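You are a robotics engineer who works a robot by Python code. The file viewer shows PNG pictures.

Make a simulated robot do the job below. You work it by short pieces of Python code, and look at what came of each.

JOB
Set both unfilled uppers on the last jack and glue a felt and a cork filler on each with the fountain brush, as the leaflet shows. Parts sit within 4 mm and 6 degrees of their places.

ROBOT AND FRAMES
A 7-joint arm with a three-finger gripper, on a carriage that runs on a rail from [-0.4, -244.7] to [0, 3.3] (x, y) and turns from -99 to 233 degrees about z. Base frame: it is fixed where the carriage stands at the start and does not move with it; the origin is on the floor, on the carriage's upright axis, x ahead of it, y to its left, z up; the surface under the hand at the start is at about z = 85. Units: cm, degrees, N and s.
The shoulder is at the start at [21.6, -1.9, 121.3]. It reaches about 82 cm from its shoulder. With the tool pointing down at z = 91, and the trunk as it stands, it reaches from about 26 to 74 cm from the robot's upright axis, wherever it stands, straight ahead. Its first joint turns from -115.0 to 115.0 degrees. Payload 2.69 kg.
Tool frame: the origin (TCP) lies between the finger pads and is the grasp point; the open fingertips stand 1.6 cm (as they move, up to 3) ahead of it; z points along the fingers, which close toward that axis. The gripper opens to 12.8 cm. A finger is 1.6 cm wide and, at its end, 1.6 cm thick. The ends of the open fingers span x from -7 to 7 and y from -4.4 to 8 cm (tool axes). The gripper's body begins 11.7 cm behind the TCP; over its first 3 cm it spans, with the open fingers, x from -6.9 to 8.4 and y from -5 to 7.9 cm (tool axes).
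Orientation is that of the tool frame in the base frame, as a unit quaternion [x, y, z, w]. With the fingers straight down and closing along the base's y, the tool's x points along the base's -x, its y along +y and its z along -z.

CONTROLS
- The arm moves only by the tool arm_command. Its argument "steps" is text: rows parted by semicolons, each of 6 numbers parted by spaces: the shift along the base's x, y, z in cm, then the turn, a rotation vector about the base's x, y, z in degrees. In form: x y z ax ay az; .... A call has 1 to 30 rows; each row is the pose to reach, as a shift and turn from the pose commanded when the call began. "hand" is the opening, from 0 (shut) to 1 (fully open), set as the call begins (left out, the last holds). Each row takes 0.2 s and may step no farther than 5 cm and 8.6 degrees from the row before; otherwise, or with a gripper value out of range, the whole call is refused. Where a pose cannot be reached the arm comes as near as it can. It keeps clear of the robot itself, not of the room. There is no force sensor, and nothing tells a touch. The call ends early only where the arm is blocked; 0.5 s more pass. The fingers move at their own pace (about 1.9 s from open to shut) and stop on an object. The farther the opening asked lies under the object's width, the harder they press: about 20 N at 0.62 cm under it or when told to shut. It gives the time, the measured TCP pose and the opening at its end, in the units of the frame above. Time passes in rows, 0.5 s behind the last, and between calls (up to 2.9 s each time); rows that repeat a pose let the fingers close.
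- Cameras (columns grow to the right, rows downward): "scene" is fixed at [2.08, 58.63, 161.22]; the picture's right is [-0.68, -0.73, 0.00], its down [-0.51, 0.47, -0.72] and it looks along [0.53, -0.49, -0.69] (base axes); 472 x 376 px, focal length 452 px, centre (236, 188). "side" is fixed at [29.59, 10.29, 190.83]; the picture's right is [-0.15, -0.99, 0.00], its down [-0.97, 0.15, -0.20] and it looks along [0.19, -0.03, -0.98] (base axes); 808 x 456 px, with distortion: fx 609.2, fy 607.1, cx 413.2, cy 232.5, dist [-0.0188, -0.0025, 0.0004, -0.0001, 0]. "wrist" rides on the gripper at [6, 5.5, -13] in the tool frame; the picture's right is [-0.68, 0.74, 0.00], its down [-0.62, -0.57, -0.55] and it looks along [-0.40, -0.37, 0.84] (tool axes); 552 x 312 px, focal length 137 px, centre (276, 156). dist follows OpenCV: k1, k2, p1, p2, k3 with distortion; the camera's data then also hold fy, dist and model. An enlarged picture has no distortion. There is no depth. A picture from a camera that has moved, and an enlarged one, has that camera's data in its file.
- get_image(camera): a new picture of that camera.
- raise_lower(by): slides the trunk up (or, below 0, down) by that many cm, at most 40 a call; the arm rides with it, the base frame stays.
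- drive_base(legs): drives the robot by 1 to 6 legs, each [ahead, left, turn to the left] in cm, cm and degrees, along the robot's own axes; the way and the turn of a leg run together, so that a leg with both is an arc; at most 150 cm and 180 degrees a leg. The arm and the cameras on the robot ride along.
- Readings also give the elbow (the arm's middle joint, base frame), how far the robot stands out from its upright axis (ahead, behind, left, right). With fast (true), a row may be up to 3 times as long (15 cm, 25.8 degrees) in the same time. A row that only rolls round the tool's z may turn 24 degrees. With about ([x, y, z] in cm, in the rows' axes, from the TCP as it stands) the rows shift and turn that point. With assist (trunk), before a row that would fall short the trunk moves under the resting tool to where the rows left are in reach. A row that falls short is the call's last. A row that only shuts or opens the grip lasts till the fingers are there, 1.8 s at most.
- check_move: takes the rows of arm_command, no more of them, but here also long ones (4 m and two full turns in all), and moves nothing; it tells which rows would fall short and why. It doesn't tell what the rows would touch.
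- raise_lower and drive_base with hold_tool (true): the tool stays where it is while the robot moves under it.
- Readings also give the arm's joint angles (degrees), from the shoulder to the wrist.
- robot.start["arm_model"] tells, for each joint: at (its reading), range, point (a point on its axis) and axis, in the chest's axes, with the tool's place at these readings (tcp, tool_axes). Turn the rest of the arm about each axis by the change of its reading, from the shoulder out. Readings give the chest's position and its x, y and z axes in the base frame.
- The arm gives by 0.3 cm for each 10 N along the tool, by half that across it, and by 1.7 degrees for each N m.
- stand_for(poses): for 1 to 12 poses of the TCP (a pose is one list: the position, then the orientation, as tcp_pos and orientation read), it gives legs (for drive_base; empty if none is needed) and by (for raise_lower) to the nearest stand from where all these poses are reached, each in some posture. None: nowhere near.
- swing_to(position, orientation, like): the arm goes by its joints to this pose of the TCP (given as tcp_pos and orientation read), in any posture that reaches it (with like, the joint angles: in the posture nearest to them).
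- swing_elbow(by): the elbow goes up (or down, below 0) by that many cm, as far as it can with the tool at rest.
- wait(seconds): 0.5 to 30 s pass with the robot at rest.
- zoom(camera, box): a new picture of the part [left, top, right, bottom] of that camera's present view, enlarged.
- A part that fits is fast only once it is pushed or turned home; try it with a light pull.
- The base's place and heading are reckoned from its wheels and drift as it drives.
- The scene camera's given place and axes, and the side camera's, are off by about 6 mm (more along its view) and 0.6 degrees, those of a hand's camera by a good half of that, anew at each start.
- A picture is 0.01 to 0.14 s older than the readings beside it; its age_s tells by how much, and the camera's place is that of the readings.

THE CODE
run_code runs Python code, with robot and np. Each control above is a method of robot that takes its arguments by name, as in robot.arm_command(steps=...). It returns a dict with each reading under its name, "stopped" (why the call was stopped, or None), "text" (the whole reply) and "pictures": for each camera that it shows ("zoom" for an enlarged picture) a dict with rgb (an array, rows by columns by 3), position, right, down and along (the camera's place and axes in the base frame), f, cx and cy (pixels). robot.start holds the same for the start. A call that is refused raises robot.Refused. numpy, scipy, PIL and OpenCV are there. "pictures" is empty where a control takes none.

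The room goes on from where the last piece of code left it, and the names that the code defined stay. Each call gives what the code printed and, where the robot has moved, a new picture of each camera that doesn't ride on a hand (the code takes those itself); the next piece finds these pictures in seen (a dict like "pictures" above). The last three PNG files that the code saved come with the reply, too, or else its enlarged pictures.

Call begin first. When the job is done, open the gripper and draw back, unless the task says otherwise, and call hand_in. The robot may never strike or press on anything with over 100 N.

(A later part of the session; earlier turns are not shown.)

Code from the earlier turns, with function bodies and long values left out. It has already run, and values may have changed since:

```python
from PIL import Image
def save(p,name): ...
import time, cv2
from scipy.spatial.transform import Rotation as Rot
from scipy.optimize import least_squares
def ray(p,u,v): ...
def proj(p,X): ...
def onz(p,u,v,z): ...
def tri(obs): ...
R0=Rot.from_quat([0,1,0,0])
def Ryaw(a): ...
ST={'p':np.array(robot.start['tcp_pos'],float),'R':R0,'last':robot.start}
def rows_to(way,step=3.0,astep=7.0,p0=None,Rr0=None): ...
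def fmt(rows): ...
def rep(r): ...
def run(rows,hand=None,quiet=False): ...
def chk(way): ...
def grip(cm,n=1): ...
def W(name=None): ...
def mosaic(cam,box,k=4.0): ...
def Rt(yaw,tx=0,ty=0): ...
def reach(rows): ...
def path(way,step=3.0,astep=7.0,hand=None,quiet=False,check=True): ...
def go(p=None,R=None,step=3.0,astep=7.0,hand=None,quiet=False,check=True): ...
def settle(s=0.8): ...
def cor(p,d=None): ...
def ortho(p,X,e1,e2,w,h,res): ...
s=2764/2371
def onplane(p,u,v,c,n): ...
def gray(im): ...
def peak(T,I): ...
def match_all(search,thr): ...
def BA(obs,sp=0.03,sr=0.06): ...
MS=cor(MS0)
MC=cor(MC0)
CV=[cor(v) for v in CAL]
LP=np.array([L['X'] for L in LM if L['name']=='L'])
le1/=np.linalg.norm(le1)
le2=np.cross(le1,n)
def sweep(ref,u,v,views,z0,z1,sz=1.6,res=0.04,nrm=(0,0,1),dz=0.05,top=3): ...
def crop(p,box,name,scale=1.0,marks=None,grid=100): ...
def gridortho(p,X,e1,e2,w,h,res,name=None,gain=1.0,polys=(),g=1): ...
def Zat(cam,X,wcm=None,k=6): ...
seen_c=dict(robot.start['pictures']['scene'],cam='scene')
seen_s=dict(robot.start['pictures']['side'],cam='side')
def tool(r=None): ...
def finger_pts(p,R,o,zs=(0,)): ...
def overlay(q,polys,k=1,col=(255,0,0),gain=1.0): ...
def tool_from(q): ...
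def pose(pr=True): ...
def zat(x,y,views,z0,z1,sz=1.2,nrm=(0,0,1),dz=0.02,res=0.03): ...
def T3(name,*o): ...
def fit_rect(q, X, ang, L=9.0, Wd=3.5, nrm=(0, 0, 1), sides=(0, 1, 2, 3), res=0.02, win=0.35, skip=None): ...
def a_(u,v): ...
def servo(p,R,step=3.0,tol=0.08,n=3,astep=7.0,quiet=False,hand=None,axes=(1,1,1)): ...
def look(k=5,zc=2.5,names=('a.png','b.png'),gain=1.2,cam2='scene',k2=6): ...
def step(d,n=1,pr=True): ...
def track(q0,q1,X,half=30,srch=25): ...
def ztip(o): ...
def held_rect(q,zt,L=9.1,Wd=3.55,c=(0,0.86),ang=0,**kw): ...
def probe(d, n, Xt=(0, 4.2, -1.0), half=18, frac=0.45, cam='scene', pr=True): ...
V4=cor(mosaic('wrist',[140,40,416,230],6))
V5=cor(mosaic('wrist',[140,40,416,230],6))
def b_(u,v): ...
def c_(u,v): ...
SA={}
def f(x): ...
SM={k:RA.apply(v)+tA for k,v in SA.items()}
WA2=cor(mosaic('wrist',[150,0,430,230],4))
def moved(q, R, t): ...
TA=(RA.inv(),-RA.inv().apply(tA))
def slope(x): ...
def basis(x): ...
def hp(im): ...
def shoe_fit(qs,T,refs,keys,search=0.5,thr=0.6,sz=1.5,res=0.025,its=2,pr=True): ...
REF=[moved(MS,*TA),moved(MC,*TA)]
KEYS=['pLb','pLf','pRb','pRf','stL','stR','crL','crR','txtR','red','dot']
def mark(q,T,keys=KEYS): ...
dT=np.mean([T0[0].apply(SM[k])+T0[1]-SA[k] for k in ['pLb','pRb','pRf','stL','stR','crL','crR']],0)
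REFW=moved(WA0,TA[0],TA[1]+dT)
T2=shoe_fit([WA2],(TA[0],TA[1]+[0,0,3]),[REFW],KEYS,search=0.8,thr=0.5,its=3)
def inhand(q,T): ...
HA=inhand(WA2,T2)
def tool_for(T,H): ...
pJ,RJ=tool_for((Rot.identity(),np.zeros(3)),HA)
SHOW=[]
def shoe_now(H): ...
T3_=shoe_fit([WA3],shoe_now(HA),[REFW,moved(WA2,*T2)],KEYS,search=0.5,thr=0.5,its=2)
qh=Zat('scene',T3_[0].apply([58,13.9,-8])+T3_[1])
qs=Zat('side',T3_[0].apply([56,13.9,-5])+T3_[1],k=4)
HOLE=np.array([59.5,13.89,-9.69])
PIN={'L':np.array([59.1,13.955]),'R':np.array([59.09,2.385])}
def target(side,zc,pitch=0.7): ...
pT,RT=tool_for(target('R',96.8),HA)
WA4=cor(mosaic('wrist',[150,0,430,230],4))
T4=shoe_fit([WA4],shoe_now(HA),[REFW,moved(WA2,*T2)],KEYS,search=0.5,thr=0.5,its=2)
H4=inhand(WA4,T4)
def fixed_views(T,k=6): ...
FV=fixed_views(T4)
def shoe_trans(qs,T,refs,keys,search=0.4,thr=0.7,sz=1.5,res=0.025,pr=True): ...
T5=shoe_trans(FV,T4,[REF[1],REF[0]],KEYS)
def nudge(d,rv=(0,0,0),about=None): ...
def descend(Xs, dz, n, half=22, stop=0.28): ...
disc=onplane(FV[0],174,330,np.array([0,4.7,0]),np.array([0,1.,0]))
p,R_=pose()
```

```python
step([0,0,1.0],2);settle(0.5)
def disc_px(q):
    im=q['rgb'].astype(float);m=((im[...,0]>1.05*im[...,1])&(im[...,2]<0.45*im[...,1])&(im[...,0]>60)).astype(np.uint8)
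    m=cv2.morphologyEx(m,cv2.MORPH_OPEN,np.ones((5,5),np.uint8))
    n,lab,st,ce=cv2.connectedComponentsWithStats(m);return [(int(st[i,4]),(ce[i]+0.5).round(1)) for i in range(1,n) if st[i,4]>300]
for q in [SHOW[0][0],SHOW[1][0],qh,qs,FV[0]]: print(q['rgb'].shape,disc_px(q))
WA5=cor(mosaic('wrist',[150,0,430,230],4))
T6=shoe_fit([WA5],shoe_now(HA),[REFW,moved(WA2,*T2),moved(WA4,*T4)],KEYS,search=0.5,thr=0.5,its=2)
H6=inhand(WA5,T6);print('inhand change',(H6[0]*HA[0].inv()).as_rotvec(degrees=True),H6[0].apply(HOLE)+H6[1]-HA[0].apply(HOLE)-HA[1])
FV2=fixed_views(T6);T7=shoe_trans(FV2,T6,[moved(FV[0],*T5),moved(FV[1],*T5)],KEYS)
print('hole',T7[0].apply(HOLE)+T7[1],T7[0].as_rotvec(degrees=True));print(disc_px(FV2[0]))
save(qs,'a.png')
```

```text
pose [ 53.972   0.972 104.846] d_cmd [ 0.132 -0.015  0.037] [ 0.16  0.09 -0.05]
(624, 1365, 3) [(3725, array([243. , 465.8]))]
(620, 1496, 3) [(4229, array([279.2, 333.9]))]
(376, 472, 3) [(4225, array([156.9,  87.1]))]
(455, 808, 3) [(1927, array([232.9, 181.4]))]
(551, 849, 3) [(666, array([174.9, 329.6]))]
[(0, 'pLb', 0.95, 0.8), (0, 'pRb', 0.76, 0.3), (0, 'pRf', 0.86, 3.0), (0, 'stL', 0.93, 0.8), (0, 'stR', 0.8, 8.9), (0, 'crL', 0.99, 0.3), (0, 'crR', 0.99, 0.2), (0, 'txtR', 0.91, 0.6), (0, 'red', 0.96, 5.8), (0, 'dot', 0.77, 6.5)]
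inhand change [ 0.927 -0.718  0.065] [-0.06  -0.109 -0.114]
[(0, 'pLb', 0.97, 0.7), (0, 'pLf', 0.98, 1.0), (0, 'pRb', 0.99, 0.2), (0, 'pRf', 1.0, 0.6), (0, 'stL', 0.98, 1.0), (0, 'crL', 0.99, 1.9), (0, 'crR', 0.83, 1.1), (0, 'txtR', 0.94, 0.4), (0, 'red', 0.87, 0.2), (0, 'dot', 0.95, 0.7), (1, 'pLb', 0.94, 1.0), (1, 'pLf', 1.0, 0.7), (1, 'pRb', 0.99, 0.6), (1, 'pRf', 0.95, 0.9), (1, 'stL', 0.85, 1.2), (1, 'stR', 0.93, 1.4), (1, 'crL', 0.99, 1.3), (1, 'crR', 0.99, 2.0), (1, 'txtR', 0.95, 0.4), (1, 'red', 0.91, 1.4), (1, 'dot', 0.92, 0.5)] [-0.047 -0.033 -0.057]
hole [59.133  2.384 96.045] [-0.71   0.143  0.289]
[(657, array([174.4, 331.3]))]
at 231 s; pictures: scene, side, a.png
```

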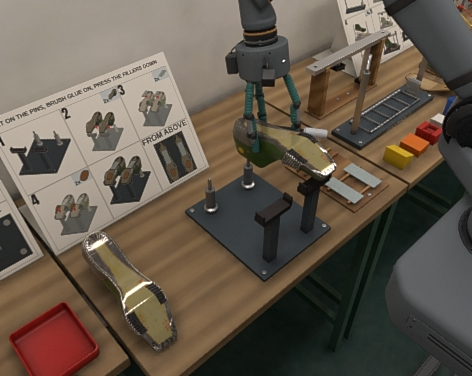

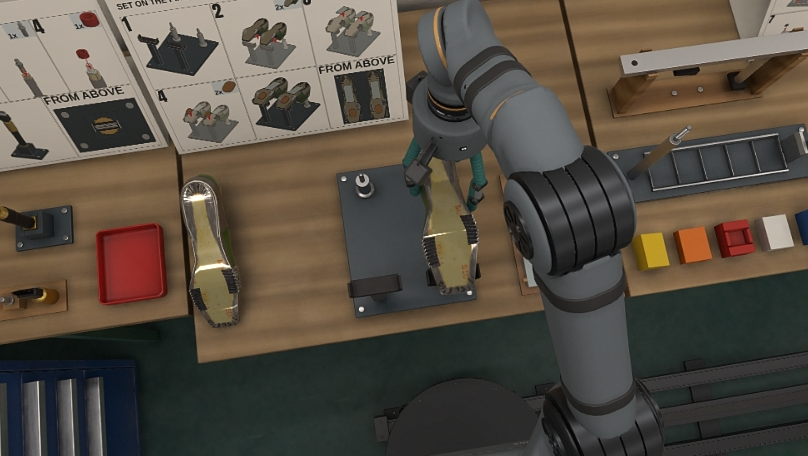

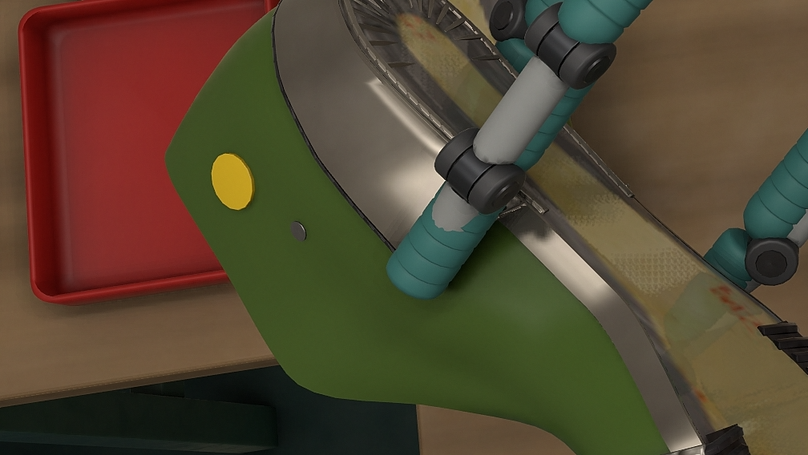

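```python
o1=(moved(qh,*T3_),156.9,87.1);o2=(moved(qs,*T3_),232.9,181.4);o0=(moved(SHOW[0][0],*SHOW[0][1]),243,465.8);o3=(moved(FV[0],*T5),174.9,329.6);o4=(moved(FV2[0],*T7),174.4,331.3)
print(tri([o1,o2]),tri([o0,o1]),tri([o0,o1,o2]),tri([o0,o1,o2,o3,o4]),tri([o1,o3]),tri([o1,o4]),sep='\n')
D=tri([o1,o2])[0]
for o in (o0,o3,o4): print(proj(o[0],D)-o[1:])
for k,uv in (('stL',(545,211)),('stR',(632,196)),('pRb',(759,328))): print(k,proj(o2[0],SM[k])-uv)
qo=moved(SHOW[1][0],*T3_)
for z in (-9.5,-9.6,-9.7,-9.8): print(z,onz(qo,265.5,479,z))
print('rivet',tri([(qo,398,314.5),(o2[0],298.5,231)]))
print('cone back',tri([(qo,146,436),(o2[0],165,158)]))
# cone's near edge: intersect side-view silhouette with scene-view edge
e0=[ray(o2[0],*uv)[1] for uv in ((185,200),(270,350))];npl=np.cross(*e0);npl/=np.linalg.norm(npl)
for uv in ((200,436),(260,450),(330,468),(400,488)): print(onplane(qo,*uv,o2[0]['position'],npl))
```

```text
(array([59.437, 16.227, -7.187]), [0.01, 0.01])
(array([59.365, 16.165, -7.144]), [0.11, 0.11])
(array([59.369, 16.225, -7.155]), [0.13, 0.08, 0.06])
(array([59.359, 16.264, -7.156]), [0.14, 0.08, 0.05, 0.05, 0.06])
(array([59.386, 16.259, -7.219]), [0.04, 0.04])
(array([59.45 , 16.237, -7.186]), [0.01, 0.01])
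[-9.074  2.417]
[-1.305 -2.051]
[0.669 0.137]
stL [0.329 2.843]
stR [0.27  0.845]
pRb [1.008 2.023]
-9.5 [59.581 13.853 -9.5  ]
-9.6 [59.437 14.123 -9.6  ]
-9.7 [59.294 14.393 -9.7  ]
-9.8 [59.15  14.663 -9.8  ]
rivet (array([57.06 , 16.37 , -6.167]), [0.0, 0.0])
cone back (array([61.926, 14.961, -9.671]), [0.04, 0.04])
[60.586 15.356 -9.505]
[59.126 15.454 -9.504]
[57.452 15.537 -9.526]
[55.806 15.585 -9.577]
at 231 s; pictures: none, as the robot has not moved
```

```python
T3('pinL',(MS,1107.5*s,744*s),(MC,1047,694.5),(V4,130+434.5,120+446))
T3('pinR',(MS,1403*s,700*s),(MC,1243,579),(V4,130+191,120+67))
cL=LP.mean(0);nL=np.linalg.svd(LP-cL)[2][2];nL*=np.sign(nL[2])
X5=onplane(MS,795*s,445*s,cL,nL)
L5=ortho(MS,X5,le1,le2,13,12,0.0115);Image.fromarray(np.clip(L5*1.6,0,255).astype(np.uint8)).save('a.png')
```

```text
pinL [59.118 13.957 95.606] [0.02, 0.01, 0.01]
pinR [59.116  2.369 95.596] [0.02, 0.01, 0.03]
at 231 s; pictures: a.png
```

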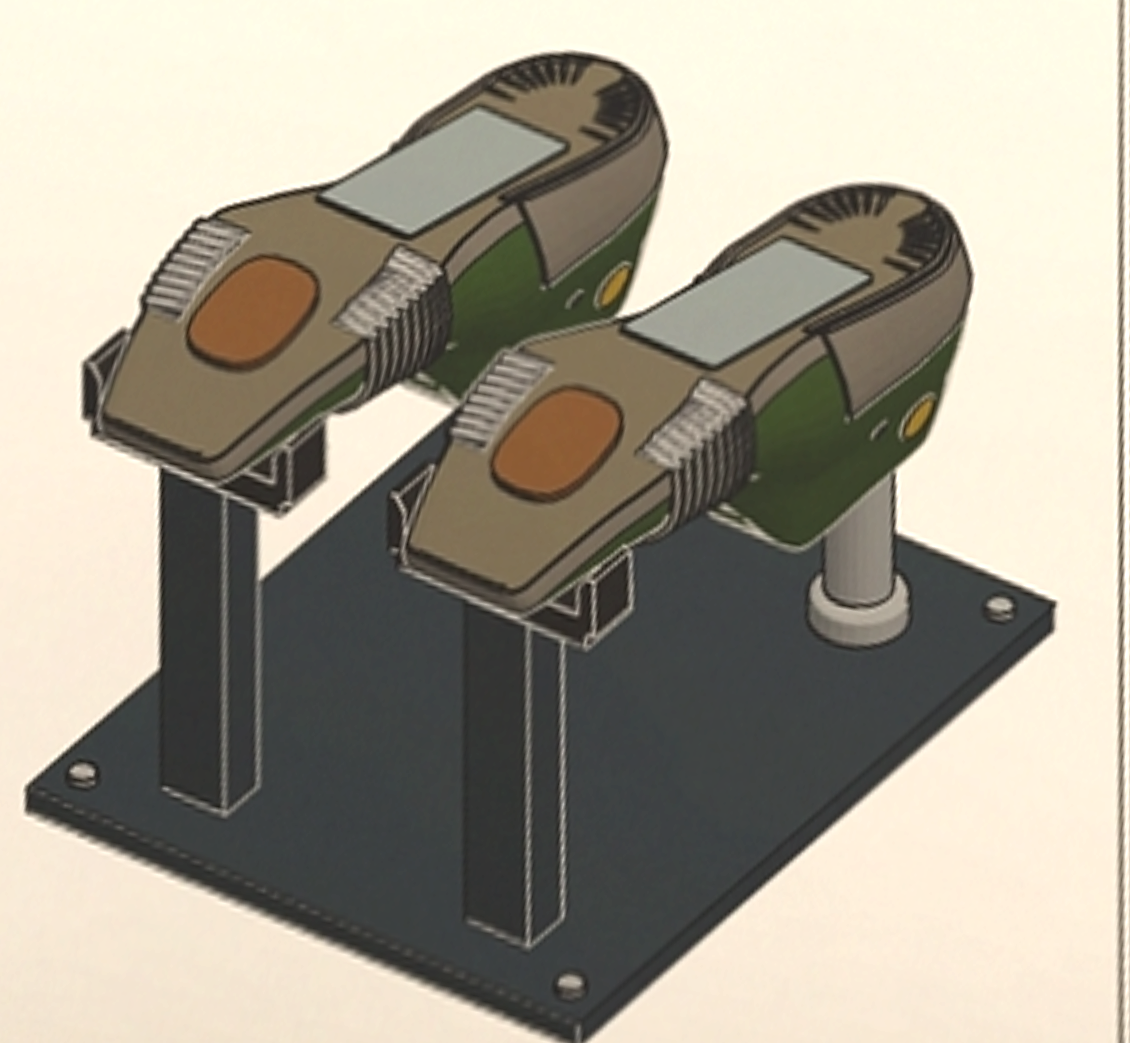

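```python
Xg=TA[0].apply([59.3,11.6,-7.2])+TA[1];print(Xg)
obs=[]
for nm,q in [('V4',V4),('V5',V5)]+[('C%d'%i,c) for i,c in enumerate(CV)]:
    uv=proj(q,Xg)
    c=[d for d in [(a,b) for a,b in disc_px(q)] if np.linalg.norm(d[1]-uv)<30]
    u,v=uv.round().astype(int)
    if 25<u<q['rgb'].shape[1]-25 and 25<v<q['rgb'].shape[0]-25:
        im=q['rgb'][v-25:v+25,u-25:u+25].astype(float);m=(im[...,0]>1.05*im[...,1])&(im[...,2]<0.4*im[...,1])&(im[...,0]>50)
        if m.sum()>40:
            yy,xx=np.nonzero(m);o=(moved(q,*TA),u-25+xx.mean()+.5,v-25+yy.mean()+.5);obs.append(o);print(nm,m.sum(),o[1:],uv)
print(tri(obs))
```

```text
[61.592 27.758 89.459]
V4 380 (np.float64(708.5052631578948), np.float64(774.1657894736842)) [707.731 771.814]
V5 533 (np.float64(470.10412757973734), np.float64(638.3330206378987)) [470.265 636.387]
C0 1128 (np.float64(1626.1799645390072), np.float64(45.76063829787234)) [1621.255   48.982]
C1 183 (np.float64(996.0409836065573), np.float64(802.4726775956284)) [995.025 801.799]
C2 220 (np.float64(663.2181818181818), np.float64(696.0863636363637)) [664.698 696.232]
C3 222 (np.float64(1110.144144144144), np.float64(618.1936936936937)) [1107.607  616.39 ]
C9 179 (np.float64(808.2206703910615), np.float64(628.1256983240223)) [808.66  626.629]
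C10 222 (np.float64(615.572072072072), np.float64(672.6801801801802)) [617.865 670.715]
C11 196 (np.float64(1052.0816326530612), np.float64(652.8316326530612)) [1050.183  653.29 ]
(array([59.348, 11.804, -7.303]), [0.02, 0.07, 0.04, 0.08, 0.13, 0.09, 0.08, 0.1, 0.11])
at 231 s; pictures: none, as the robot has not moved
```

```python
HOLE=np.array([59.28,13.97,-9.55]);PIN={'L':np.array([59.115,13.955]),'R':np.array([59.11,2.375])}
h=T7[0].apply(HOLE)+T7[1];print(h)
rv=(Rot.from_euler('y',0.3,degrees=True)*T7[0].inv()).as_rotvec(degrees=True)*[0.6,1,0.6]
nudge(np.r_[PIN['R']-h[:2],95.9-h[2]],rv,about=h);settle(0.5)
DISC=np.array([59.44,16.23,-7.19])
def measure(Tg,refs):
    F=fixed_views(Tg);T=shoe_fit(F,Tg,refs,KEYS,search=0.4,thr=0.8,its=2,pr=False);return F,T
Tg=(Rot.from_rotvec(rv,degrees=True)*T7[0],None);Tg=(Tg[0],np.r_[PIN['R'],95.9]-Tg[0].apply(HOLE))
F3=fixed_views(Tg);T8=shoe_trans(F3,Tg,[moved(FV2[0],*T7),moved(FV2[1],*T7)],KEYS,pr=False)
print('hole',T8[0].apply(HOLE)+T8[1],T8[0].as_rotvec(degrees=True),disc_px(F3[0]),proj(F3[0],T8[0].apply(DISC)+T8[1]))
p,R_=pose()
tot=descend([T8[0].apply(DISC)+T8[1],p+R_.apply([0,5.8,-1.2])],0.15,7,stop=0.2)
```

```text
[58.913  2.465 96.185]
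hole [59.158  2.317 95.905] [-0.284  0.3    0.116] [(664, array([171.9, 327.3]))] [172.252 326.879]
pose [ 54.325   0.771 104.628] d_cmd [ 0.268 -0.078  0.101] [-0.15  0.08  0.12]
cmd 0.15  | down 0.19 side -0.02 (0.99) | down 0.21 side -0.02 (1.00) tcp [54.03, 0.9, 104.39]
cmd 0.30  | down 0.25 side -0.03 (1.00) | down 0.27 side -0.01 (0.99) tcp [54.13, 0.93, 104.4]
cmd 0.45  | down 0.44 side 0.02 (1.00) | down 0.48 side 0.04 (0.99) tcp [54.16, 0.79, 104.18]
cmd 0.60  | down 0.63 side 0.01 (0.99) | down 0.63 side 0.01 (0.99) tcp [54.11, 0.92, 103.84]
cmd 0.75  | down 0.84 side 0.07 (0.99) | down 0.80 side 0.07 (0.99) tcp [53.95, 0.9, 103.65]
cmd 0.90  | down 0.94 side 0.07 (1.00) | down 0.94 side 0.08 (0.99) tcp [53.99, 0.88, 103.68]
cmd 1.05  | down 1.10 side 0.07 (0.99) | down 1.14 side 0.09 (0.99) tcp [54.06, 0.86, 103.47]
at 236 s; pictures: scene, side, a.png
```

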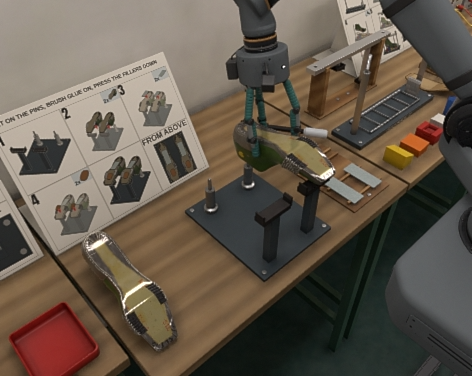

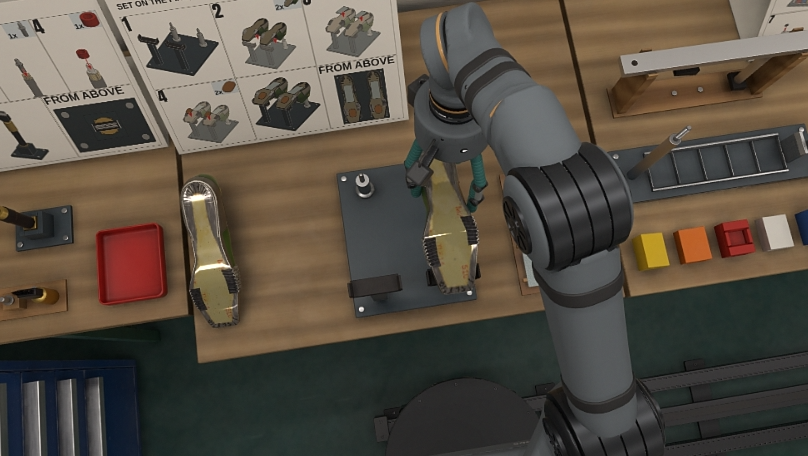

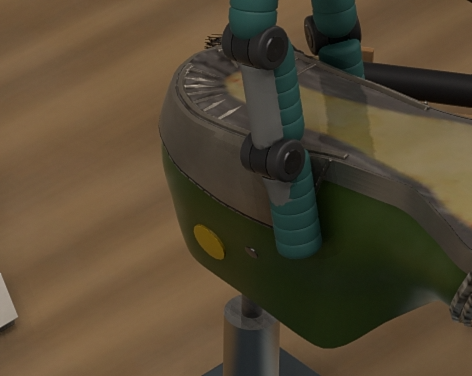

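```python
p,R_=pose()
tot=descend([T8[0].apply(DISC)+T8[1]-[0,0,1.1],p+R_.apply([0,5.8,-1.2])],0.22,13,stop=0.25)
```

```text
pose [ 54.065   0.854 103.492] d_cmd [0.008 0.006 0.015] [-0.17  0.04  0.11]
cmd 0.22  | down 0.23 side -0.00 (1.00) | down 0.20 side -0.01 (0.99) tcp [54.05, 0.82, 103.26]
cmd 0.44  | down 0.45 side 0.01 (1.00) | down 0.44 side -0.03 (0.99) tcp [54.12, 0.81, 103.01]
cmd 0.66  | down 0.65 side 0.01 (1.00) | down 0.66 side -0.03 (0.99) tcp [54.03, 0.82, 102.75]
cmd 0.88  | down 0.93 side 0.01 (1.00) | down 0.92 side -0.02 (1.00) tcp [54.04, 0.77, 102.56]
cmd 1.10  | down 1.12 side 0.02 (1.00) | down 1.09 side -0.01 (0.99) tcp [53.97, 0.81, 102.29]
cmd 1.32  | down 1.37 side 0.02 (1.00) | down 1.37 side -0.02 (0.99) tcp [54.11, 0.79, 101.96]
cmd 1.54  | down 1.55 side 0.03 (1.00) | down 1.56 side -0.01 (0.99) tcp [54.03, 0.82, 101.82]
cmd 1.76  | down 1.75 side 0.03 (1.00) | down 1.74 side -0.02 (0.99) tcp [54.08, 0.87, 101.77]
cmd 1.98  | down 1.99 side 0.07 (1.00) | down 1.92 side 0.00 (0.99) tcp [54.05, 0.91, 101.59]
cmd 2.20  | down 2.16 side 0.08 (1.00) | down 2.00 side -0.04 (0.99) tcp [54.0, 0.83, 101.38]
cmd 2.42  | down 2.22 side 0.08 (1.00) | down 2.02 side -0.04 (0.99) tcp [54.05, 0.76, 101.33]
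blocked
at 242 s; pictures: scene, side, a.png
```

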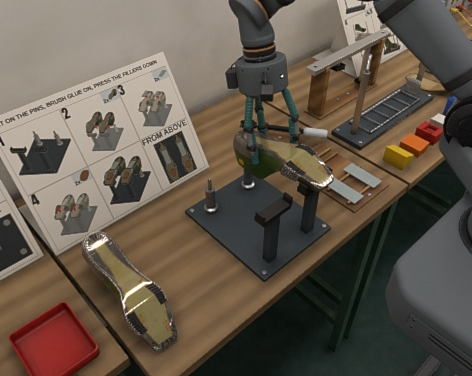

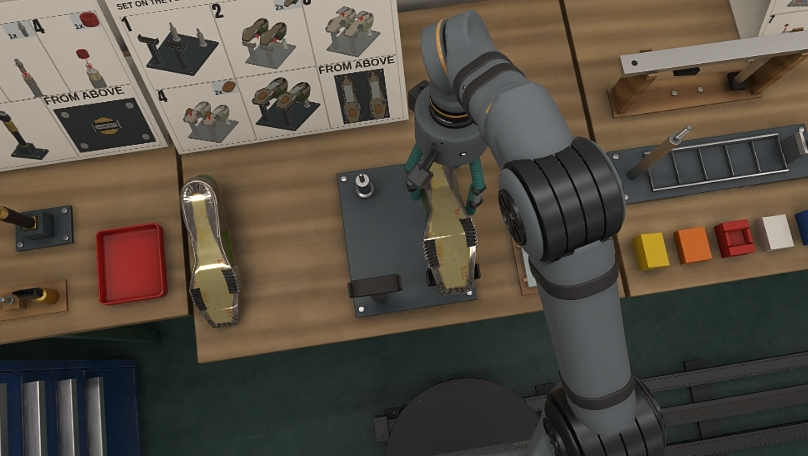

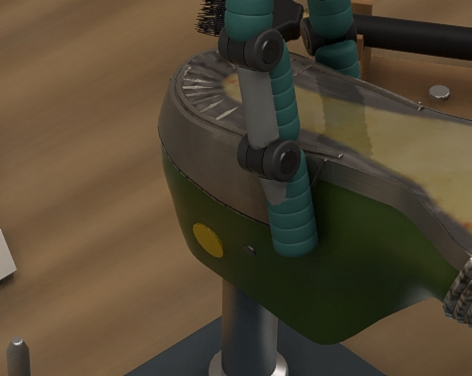

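```python
step([0,0,0.2],pr=False);grip(9.6);step([0,-0.25,0],pr=False);grip(11.2)
up=ST['R'].apply([0,0,-1]);go(ST['p']+8*up,step=1.2)
go([46,-18,116],Rt(0));settle(0.5)
Tg=(Rot.from_euler('y',0.3,degrees=True),None);Tg=(Tg[0],np.r_[PIN['R'],92.7]-Tg[0].apply(HOLE))
FR_=fixed_views(Tg);TR=shoe_fit(FR_,Tg,[moved(F3[0],*T8),moved(F3[1],*T8)]+REF,KEYS,search=0.4,thr=0.75,its=2)
print(TR[0].as_rotvec(degrees=True),'hole',TR[0].apply(HOLE)+TR[1])
for k in KEYS: print(k,TR[0].apply(SM[k])+TR[1],SM[k][:2]+[0,-11.57])
Image.fromarray(mark(FR_[0],TR)).save('a.png')
```

```text
t 242.9 tcp [ 54.05   0.97 101.18] err [-0.007  0.121 -0.077] rerr [ 0.19  0.36 -0.  ] open 9.59 J [36.9, -49.7, 43.1, 83.3, -17.2, 78.5, -15.6] stop None
t 244.0 tcp [ 53.98   0.69 101.23] err [-0.077  0.091 -0.027] rerr [ 0.2   0.24 -0.  ] open 11.19 J [37.2, -49.6, 43.0, 83.5, -17.2, 78.4, -15.9] stop None
t 245.9 tcp [ 55.92   0.49 109.12] err [0.029 0.093 0.079] rerr [ 0.2   0.24 -0.  ] open 11.19 J [30.3, -40.3, 38.0, 73.0, -26.0, 98.4, -24.8] stop None
t 248.1 tcp [ 45.93 -17.92 115.96] err [-0.07  0.08 -0.04] rerr [0.   0.23 0.11] open 11.19 J [59.0, -50.8, 11.4, 98.1, -24.1, 83.8, -32.5] stop None
[(0, 'pLb', 0.98, 0.7), (0, 'pLf', 0.98, 0.8), (0, 'pRb', 0.96, 0.5), (0, 'pRf', 0.98, 0.2), (0, 'crL', 0.85, 0.7), (0, 'txtR', 0.86, 0.9), (0, 'red', 0.79, 0.4), (0, 'dot', 0.91, 0.4), (1, 'pLb', 0.94, 1.2), (1, 'pLf', 1.0, 1.2), (1, 'pRb', 0.99, 0.8), (1, 'pRf', 0.79, 1.1), (1, 'stR', 0.82, 2.0), (1, 'crL', 0.89, 0.1), (1, 'txtR', 0.89, 0.9), (1, 'red', 0.76, 3.7), (1, 'dot', 0.96, 1.3)]
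[0.008 1.142 0.057] hole [59.012  2.414 92.666]
pLb [ 45.335   4.412 103.874] [45.385  4.413]
pLf [ 41.272   4.257 103.173] [41.336  4.263]
pRb [ 47.781   0.432 103.603] [47.831  0.431]
pRf [ 43.556   0.009 103.682] [43.605  0.013]
stL [ 53.015   4.151 102.33 ] [53.093  4.145]
stR [ 53.03    0.143 102.344] [53.104  0.137]
crL [ 58.64    3.688 100.979] [58.744  3.676]
crR [ 58.658   1.184 100.99 ] [58.759  1.172]
txtR [ 49.244   0.408 103.212] [49.301  0.406]
red [ 46.39    4.99  103.761] [46.442  4.991]
dot [ 41.933   2.189 103.303] [41.993  2.194]
at 249 s; pictures: scene, side, a.png
```

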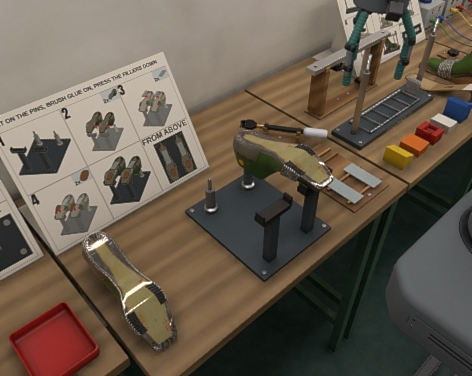

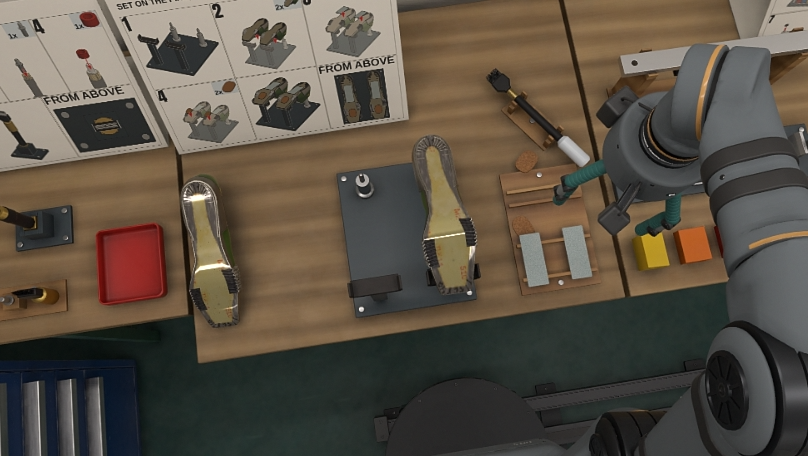

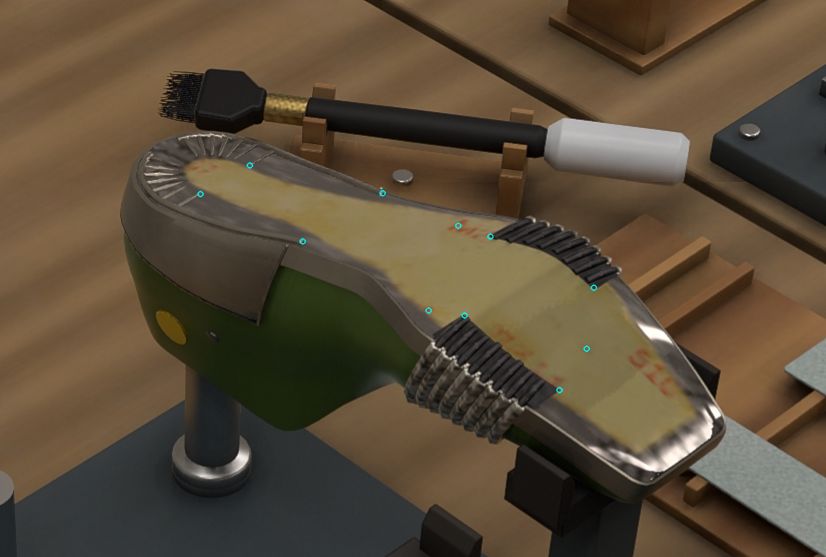

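```python
KG=['pLb','pLf','pRb','pRf','stL','stR','crL','crR']
Tg=(TA[0],TA[1]+[0,10.43,0]);FB=fixed_views(Tg)
TB=shoe_fit(FB,Tg,REF,KG,search=0.5,thr=0.7,its=2)
print((TB[0]*TA[0].inv()).as_rotvec(degrees=True),TB[0].apply(SM['stL'])+TB[1]-SA['stL'])
gB,RgB=tool_for(TB,HA);print(gB,(RgB*R0.inv()).as_rotvec(degrees=True))
RgB=Rot.from_rotvec([0,-12.3,0],degrees=True)*Rot.from_euler('z',3.4+(TB[0]*TA[0].inv()).as_rotvec(degrees=True)[2],degrees=True)*R0
nB=RgB.apply([0,0,-1])
print(reach(rows_to([([48,14,118],Rt(0)),(gB+10*nB,RgB),(gB,RgB)])))
go([48,14,118],Rt(0));go(gB+[0,-0.24,0]+10*nB,RgB);go(gB+[0,-0.24,0]+3.5*nB,RgB,step=1.5);settle(0.5);pose()
look(k=3,k2=4)
```

```text
[(0, 'pLb', 0.72, 0.6), (0, 'pLf', 0.98, 0.1), (0, 'pRb', 0.99, 0.1), (0, 'pRf', 0.99, 0.2), (0, 'stL', 0.88, 0.3), (0, 'stR', 0.94, 0.2), (0, 'crL', 0.97, 0.5), (0, 'crR', 1.0, 0.1), (1, 'pLb', 0.99, 0.3), (1, 'pLf', 0.95, 0.6), (1, 'pRb', 0.99, 0.4), (1, 'pRf', 1.0, 0.1), (1, 'stL', 0.76, 0.3), (1, 'stR', 0.97, 0.3), (1, 'crL', 0.98, 0.4), (1, 'crR', 0.99, 0.3)]
[-0.141 -0.047  0.01 ] [ 0.015 10.489 -0.001]
[54.424 39.046 93.037] [  0.471 -12.467   3.498]
every row is in reach
t 251.4 tcp [ 47.94  14.   117.92] err [-0.06  0.   -0.08] rerr [0.   0.23 0.  ] open 11.19 J [26.1, -62.9, 16.2, 86.6, -27.4, 92.4, 9.2] stop None
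t 253.9 tcp [ 52.21  39.04 102.79] err [-0.083  0.234 -0.018] rerr [-0.32  0.34 -0.1 ] open 11.19 J [1.2, -59.1, 48.7, 67.1, -31.0, 68.9, 41.5] stop None
t 255.5 tcp [53.55 38.93 96.46] err [-0.128  0.124  0.003] rerr [-0.1   0.24  0.04] open 11.19 J [2.6, -59.2, 56.7, 66.4, -29.2, 59.6, 45.1] stop None
pose [53.693 38.822 96.499] d_cmd [0.015 0.016 0.042] [-0.03  0.11 -0.06]
at 256 s; pictures: scene, side, a.png
```

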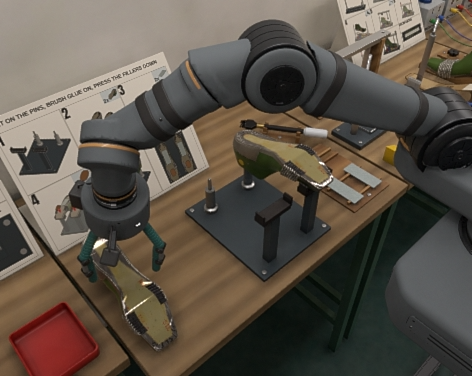

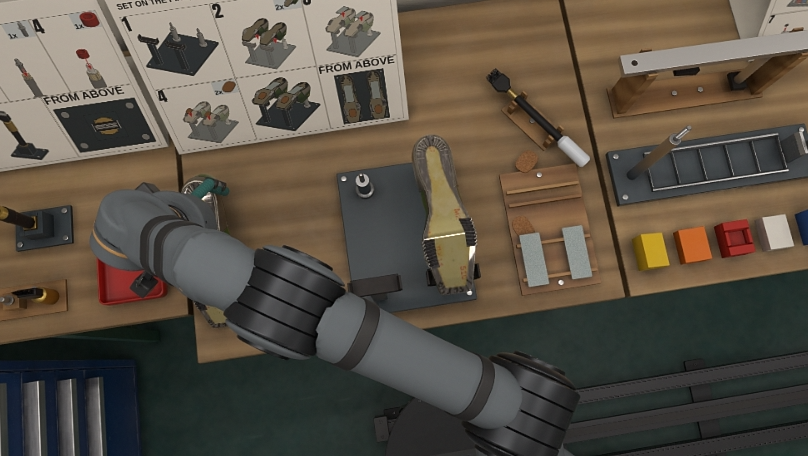

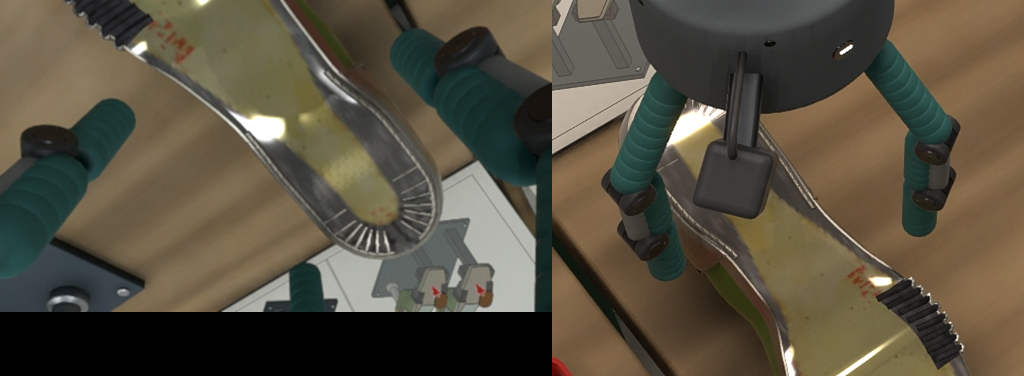

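```python
go(gB+[0,-0.24,0],RgB,step=0.8);grip(10.0);go(gB,RgB);grip(7.2);settle(0.8)
go(gB+[0,0,3],RgB,step=0.6);settle(0.8);pose()
WB1=cor(mosaic('wrist',[150,0,430,230],4))
WREF=[REFW,moved(WA2,*T2),moved(WA4,*T4)]
TB1=shoe_fit([WB1],shoe_now(HA),WREF,KG,search=0.7,thr=0.6,its=3);HB=inhand(WB1,TB1)
print('vs A',(HB[0]*HA[0].inv()).as_rotvec(degrees=True),HB[0].apply(HOLE)+HB[1]-HA[0].apply(HOLE)-HA[1])
pT,RT=tool_for(target('L',96.6,0.7),HB);print(pT)
go(gB+[-1,-1,16],RgB,step=1.5);go(pT+[0,4,6],RT,step=2,astep=3);go(pT+[0,0,3],RT,step=1.2);go(pT,RT,step=1);settle(1);pose()
WB2=cor(mosaic('wrist',[150,0,430,230],4))
TB2=shoe_fit([WB2],shoe_now(HB),WREF+[moved(WB1,*TB1)],KG,search=0.5,thr=0.6,its=2);print('wrist',TB2[0].as_rotvec(degrees=True),TB2[0].apply(HOLE)+TB2[1])
FB2=fixed_views(TB2)
TB3=shoe_trans(FB2,TB2,[moved(F3[0],*T8),moved(F3[1],*T8)],KG);print('fixed',TB3[0].apply(HOLE)+TB3[1],disc_px(FB2[0]),proj(FB2[0],TB3[0].apply(DISC)+TB3[1]))
TB4=shoe_fit(FB2,TB3,[moved(F3[0],*T8),moved(F3[1],*T8),moved(FR_[0],*TR),moved(FR_[1],*TR)],KG,search=0.3,thr=0.75,its=1);print('fixed full',TB4[0].as_rotvec(degrees=True),TB4[0].apply(HOLE)+TB4[1])
Image.fromarray(mark(FB2[0],TB3)).save('a.png')
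```

```text
t 257.5 tcp [54.34 38.78 93.1 ] err [-0.084 -0.026  0.063] rerr [-0.1   0.24  0.04] open 11.19 J [2.4, -58.2, 61.4, 64.9, -28.5, 55.6, 46.4] stop None
t 258.0 tcp [54.34 38.77 93.11] err [-0.084 -0.036  0.073] rerr [-0.1   0.24  0.04] open 10.01 J [2.4, -58.3, 61.4, 64.9, -28.5, 55.6, 46.4] stop None
t 258.6 tcp [54.47 39.22 92.93] err [ 0.046  0.174 -0.107] rerr [-0.1   0.24  0.04] open 10.01 J [1.8, -57.7, 61.8, 64.4, -28.5, 55.9, 46.3] stop None
t 259.3 tcp [54.45 39.08 92.97] err [ 0.026  0.034 -0.067] rerr [-0.1   0.24  0.04] open 8.52 J [1.8, -57.8, 61.6, 64.4, -28.5, 55.9, 46.3] stop None
t 261.4 tcp [54.49 39.21 96.02] err [ 0.066  0.164 -0.017] rerr [-0.22  0.23  0.02] open 8.48 J [0.8, -56.7, 57.9, 64.8, -29.2, 60.0, 44.0] stop None
pose [54.529 39.074 96.076] d_cmd [0.105 0.028 0.039] [-0.35 -0.13 -0.08]
[(0, 'pLb', 0.96, 0.3), (0, 'pRb', 0.95, 1.2), (0, 'pRf', 0.96, 0.0), (0, 'stL', 0.94, 1.9), (0, 'stR', 0.96, 1.4), (0, 'crL', 0.99, 0.5), (0, 'crR', 0.99, 0.2)]
vs A [-1.256 -0.078  0.102] [0.073 0.123 0.047]
[ 54.302  12.387 105.318]
t 264.4 tcp [ 53.37  38.06 108.98] err [-0.054  0.014 -0.057] rerr [-0.22  0.12  0.02] open 8.48 J [-4.0, -51.3, 42.0, 64.8, -33.4, 78.9, 33.3] stop None
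t 267.1 tcp [ 54.29  16.33 111.32] err [-0.012 -0.057  0.002] rerr [ 0.03 -0.02 -0.05] open 8.48 J [11.7, -38.3, 37.9, 67.6, -27.1, 104.4, -10.8] stop None
t 268.4 tcp [ 54.42  12.45 108.24] err [ 0.118  0.063 -0.078] rerr [ 0.03 -0.02 -0.05] open 8.48 J [17.8, -41.4, 37.8, 75.2, -23.3, 94.5, -10.1] stop None
t 269.6 tcp [ 54.17  12.38 105.19] err [-0.132 -0.007 -0.128] rerr [ 0.03 -0.02 -0.05] open 8.48 J [19.2, -43.2, 40.3, 78.1, -20.3, 87.5, -7.4] stop None
pose [ 54.364  12.403 105.249] d_cmd [ 0.061  0.016 -0.069] [-0.01 -0.03 -0.04]
[(0, 'pLb', 0.92, 0.3), (0, 'pRb', 0.83, 0.3), (0, 'pRf', 0.89, 0.3), (0, 'stL', 0.93, 0.4), (0, 'crL', 0.99, 0.3), (0, 'crR', 0.98, 0.2)]
wrist [-0.486  0.548  0.1  ] [59.185 13.907 96.541]
[(0, 'pLb', 0.96, 0.7), (0, 'pLf', 0.96, 1.0), (0, 'pRb', 0.97, 0.5), (0, 'pRf', 0.98, 0.5), (0, 'stL', 0.87, 0.8), (0, 'stR', 0.75, 1.5), (1, 'pLb', 0.98, 0.3), (1, 'pLf', 0.82, 1.4), (1, 'pRb', 0.99, 0.4)] [-0.002 -0.067  0.016]
fixed [59.183 13.839 96.557] [(572, array([194.8, 348.5]))] [192.06  346.187]
[(0, 'pLb', 0.96, 0.1), (0, 'pLf', 0.97, 0.1), (0, 'pRb', 0.97, 0.5), (0, 'pRf', 0.99, 0.4), (0, 'stL', 0.87, 1.1), (0, 'crR', 0.8, 0.7), (1, 'pLb', 0.98, 0.2), (1, 'pLf', 0.82, 1.2), (1, 'pRb', 0.99, 0.3), (1, 'stR', 0.75, 0.2)]
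fixed full [-0.407  0.489  0.028] [59.19  13.839 96.583]
at 271 s; pictures: scene, side, a.png
```

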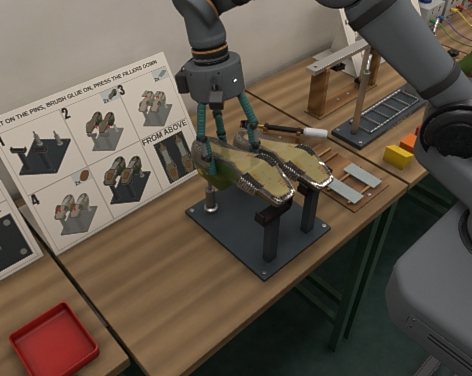

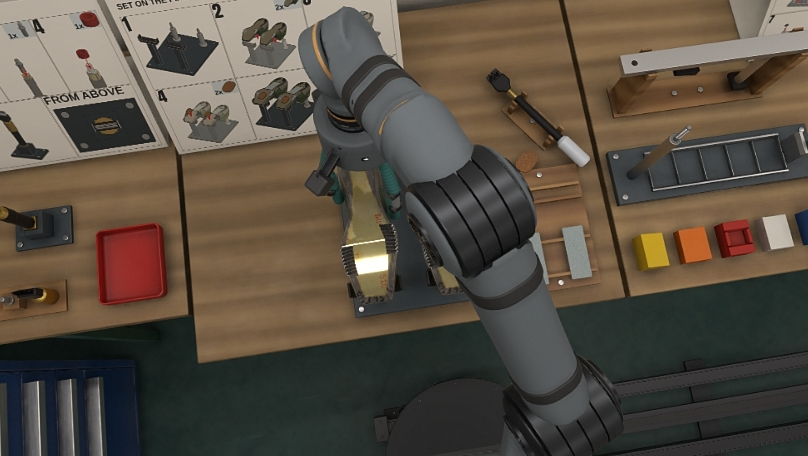

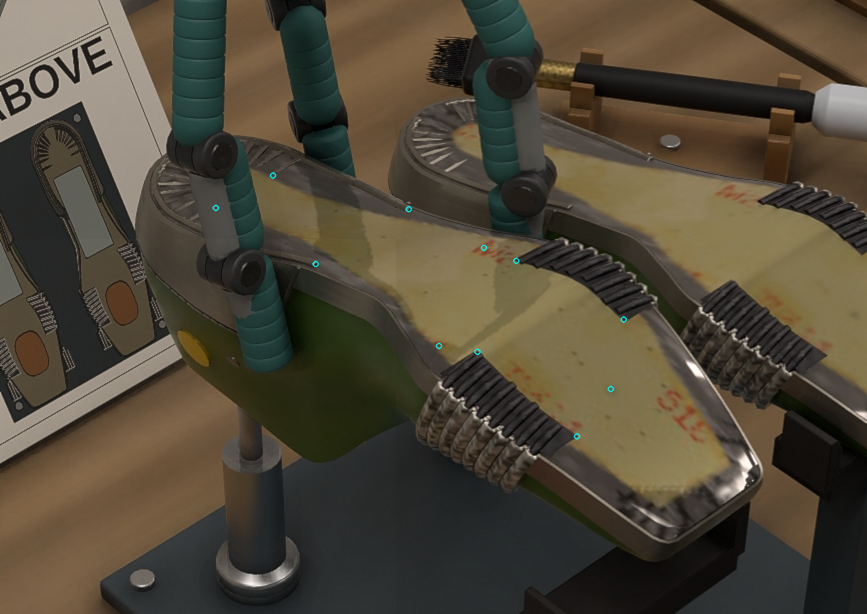

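```python
h=TB3[0].apply(HOLE)+TB3[1]
nudge([0,0.07,-0.65],[0.2,0.1,0],about=h);settle(0.5)
p,R_=pose();Dw=TB3[0].apply(DISC)+TB3[1]+[0,0.07,-0.65]
tot=descend([Dw,p+R_.apply([0,5.8,-1.2])],0.15,7,stop=0.2)
if tot[:,0].min()>0.9:
    p,R_=pose();tot=descend([Dw-[0,0,tot[0,0]],p+R_.apply([0,5.8,-1.2])],0.22,13,stop=0.25)
```

```text
pose [ 54.35   12.381 104.56 ] d_cmd [ 0.033 -0.046 -0.111] [ 0.02  0.02 -0.02]
cmd 0.15  | down 0.06 side -0.05 (0.96) | down 0.18 side 0.02 (0.99) tcp [54.29, 12.41, 104.5]
cmd 0.30  | down 0.09 side -0.05 (0.99) | down 0.27 side 0.03 (0.99) tcp [54.27, 12.42, 104.32]
blocked
at 273 s; pictures: scene, side, a.png
```

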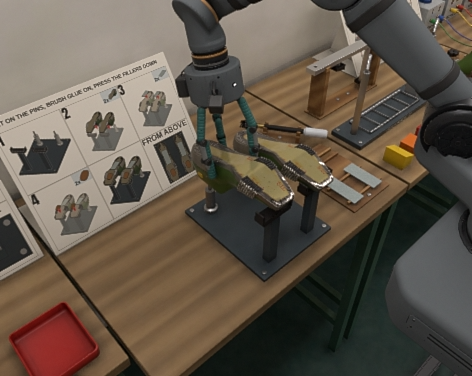

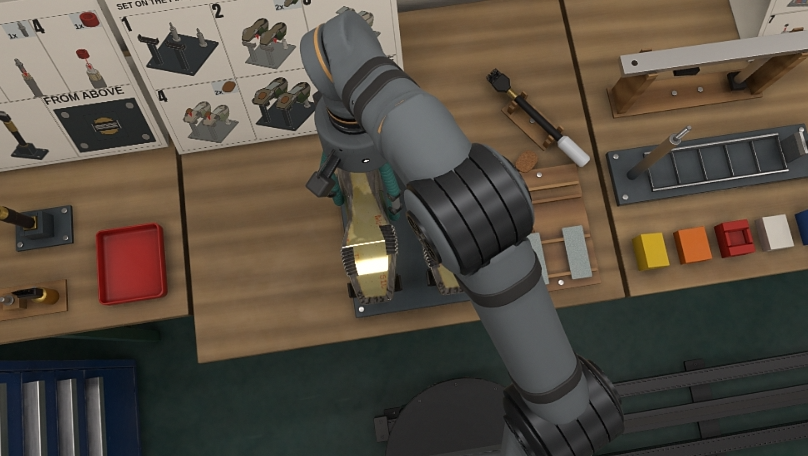

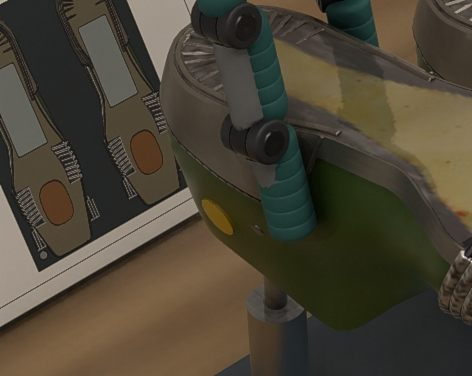

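```python
p,R_=pose();Dw=Dw-[0,0,0.3]+[-0.1,0,-0.05]
tot=descend([Dw,p+R_.apply([0,5.8,-1.2])],0.15,6,half=13,stop=0.2)
if tot[:,0].min()>0.75:
    p,R_=pose();tot=descend([Dw-[0,0,tot[0,0]],p+R_.apply([0,5.8,-1.2])],0.22,13,half=13,stop=0.25)
```

```text
pose [ 54.472  12.344 104.392] d_cmd [ 0.154 -0.082  0.021] [-0.03  0.06 -0.09]
cmd 0.15  | down 0.19 side -0.01 (0.99) | down 0.26 side 0.02 (0.99) tcp [54.33, 12.53, 104.2]
cmd 0.30  | down 0.37 side -0.02 (0.99) | down 0.37 side -0.02 (0.99) tcp [54.18, 12.61, 104.03]
cmd 0.45  | down 0.45 side -0.02 (1.00) | down 0.45 side -0.02 (1.00) tcp [54.16, 12.62, 104.0]
cmd 0.60  | down 0.68 side 0.05 (0.99) | down 0.63 side 0.03 (0.99) tcp [54.26, 12.39, 103.65]
cmd 0.75  | down 0.86 side 0.08 (0.99) | down 0.83 side 0.05 (0.99) tcp [54.19, 12.37, 103.49]
cmd 0.90  | down 0.97 side 0.07 (0.99) | down 0.97 side 0.06 (0.98) tcp [54.3, 12.43, 103.43]
pose [ 54.34   12.3   103.486] d_cmd [ 0.022 -0.127  0.015] [0.05 0.4  0.02]
cmd 0.22  | down 0.19 side -0.05 (0.99) | down 0.21 side -0.04 (0.99) tcp [54.31, 12.51, 103.24]
cmd 0.44  | down 0.43 side -0.02 (0.99) | down 0.42 side -0.03 (0.98) tcp [54.39, 12.49, 103.05]
cmd 0.66  | down 0.66 side -0.03 (0.99) | down 0.67 side -0.02 (0.99) tcp [54.2, 12.47, 102.72]
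cmd 0.88  | down 0.89 side -0.00 (0.99) | down 0.86 side -0.03 (0.99) tcp [54.31, 12.55, 102.62]
cmd 1.10  | down 1.17 side 0.03 (0.99) | down 1.13 side -0.03 (0.98) tcp [54.2, 12.41, 102.37]
cmd 1.32  | down 1.28 side 0.01 (0.99) | down 1.32 side -0.01 (0.99) tcp [54.34, 12.44, 102.1]
cmd 1.54  | down 1.66 side 0.03 (0.99) | down 1.62 side -0.02 (0.99) tcp [54.21, 12.51, 101.98]
cmd 1.76  | down 1.77 side -0.01 (0.99) | down 1.82 side -0.02 (0.98) tcp [54.24, 12.49, 101.75]
cmd 1.98  | down 1.92 side 0.01 (1.00) | down 1.95 side 0.01 (1.00) tcp [54.25, 12.55, 101.47]
cmd 2.20  | down 2.15 side 0.04 (0.99) | down 2.09 side 0.01 (0.99) tcp [54.25, 12.48, 101.31]
cmd 2.42  | down 2.16 side 0.04 (1.00) | down 2.09 side 0.01 (1.00) tcp [54.24, 12.48, 101.31]
blocked
at 283 s; pictures: scene, side, a.png
```

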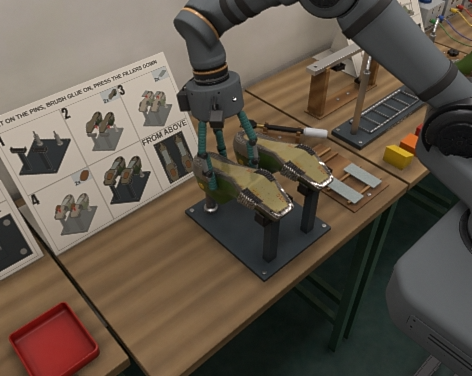

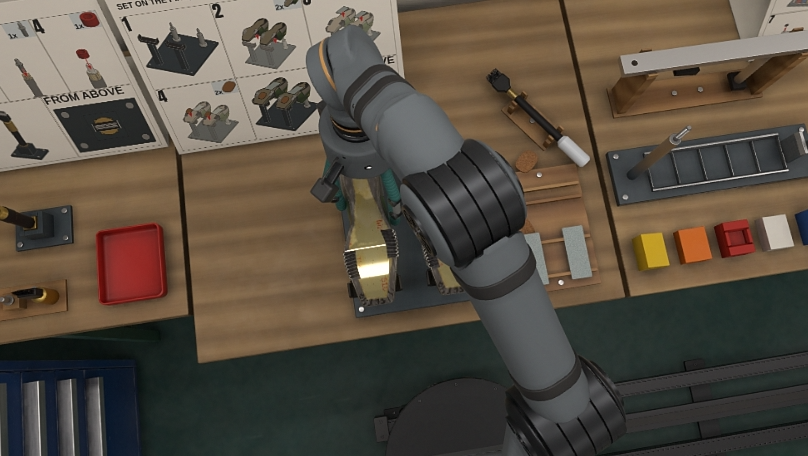

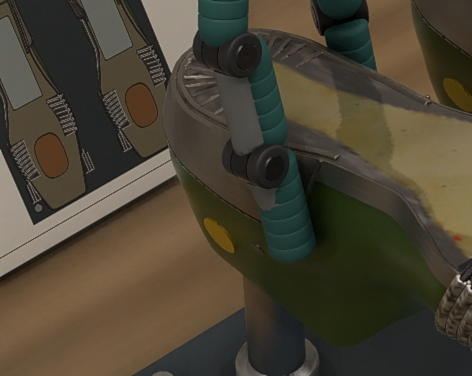

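```python
step([0,0,0.2],pr=False);grip(9.6);step([0,-0.25,0],pr=False);grip(11.0)
up=ST['R'].apply([0,0,-1]);go(ST['p']+8*up,step=1.2)
go([44,-20,116],Rt(0));settle(0.5)
Tg=(TR[0],TR[1]+[0,11.58,0]);FL_=fixed_views(Tg)
TL=shoe_fit(FL_,Tg,[moved(FR_[0],*TR),moved(FR_[1],*TR),moved(FB2[0],*TB4),moved(FB2[1],*TB4)],KG,search=0.4,thr=0.75,its=2,pr=False)
print(TL[0].as_rotvec(degrees=True),'hole',TL[0].apply(HOLE)+TL[1])
for k in KG: print(k,TL[0].apply(SM[k])+TL[1],SM[k][:2])
BS=cor(mosaic('side',[470,55,605,175],6));BC=cor(mosaic('scene',[232,108,336,152],6))
crop(BS,(0,0,BS['rgb'].shape[1],BS['rgb'].shape[0]),'a.png',1.0);crop(BC,(0,0,BC['rgb'].shape[1],BC['rgb'].shape[0]),'b.png',2.0)
```

```text
t 284.0 tcp [ 54.23  12.49 101.17] err [-0.088  0.063 -0.081] rerr [-0.05 -0.01  0.05] open 9.62 J [20.4, -44.6, 44.4, 80.5, -16.9, 79.6, -5.0] stop None
t 285.1 tcp [ 54.27  12.15 101.23] err [-0.048 -0.027 -0.021] rerr [-0.05 -0.01  0.05] open 10.99 J [20.5, -44.5, 44.4, 80.5, -17.0, 79.5, -5.2] stop None
t 287.1 tcp [ 56.13  12.17 108.83] err [-0.001 -0.011 -0.213] rerr [-0.05 -0.01  0.05] open 10.99 J [14.2, -35.5, 39.9, 69.6, -26.0, 99.7, -14.3] stop None
t 290.0 tcp [ 43.96 -19.97 115.85] err [-0.04  0.03 -0.15] rerr [-0.   -0.11  0.11] open 10.99 J [56.3, -42.8, 7.0, 104.5, -22.9, 80.9, -36.6] stop None
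[-0.022  1.175  0.168] hole [59.046 13.951 92.673]
pLb [ 45.372  15.928 103.888] [45.385 15.983]
pLf [ 41.309  15.765 103.189] [41.336 15.833]
pRb [ 47.825  11.952 103.617] [47.831 12.001]
pRf [ 43.601  11.522 103.699] [43.605 11.583]
stL [ 53.051  15.681 102.34 ] [53.093 15.715]
stR [ 53.074  11.673 102.355] [53.104 11.707]
crL [ 58.676  15.229 100.985] [58.744 15.246]
crR [ 58.699  12.724 100.998] [58.759 12.742]
at 290 s; pictures: scene, side, a.png, b.png
```

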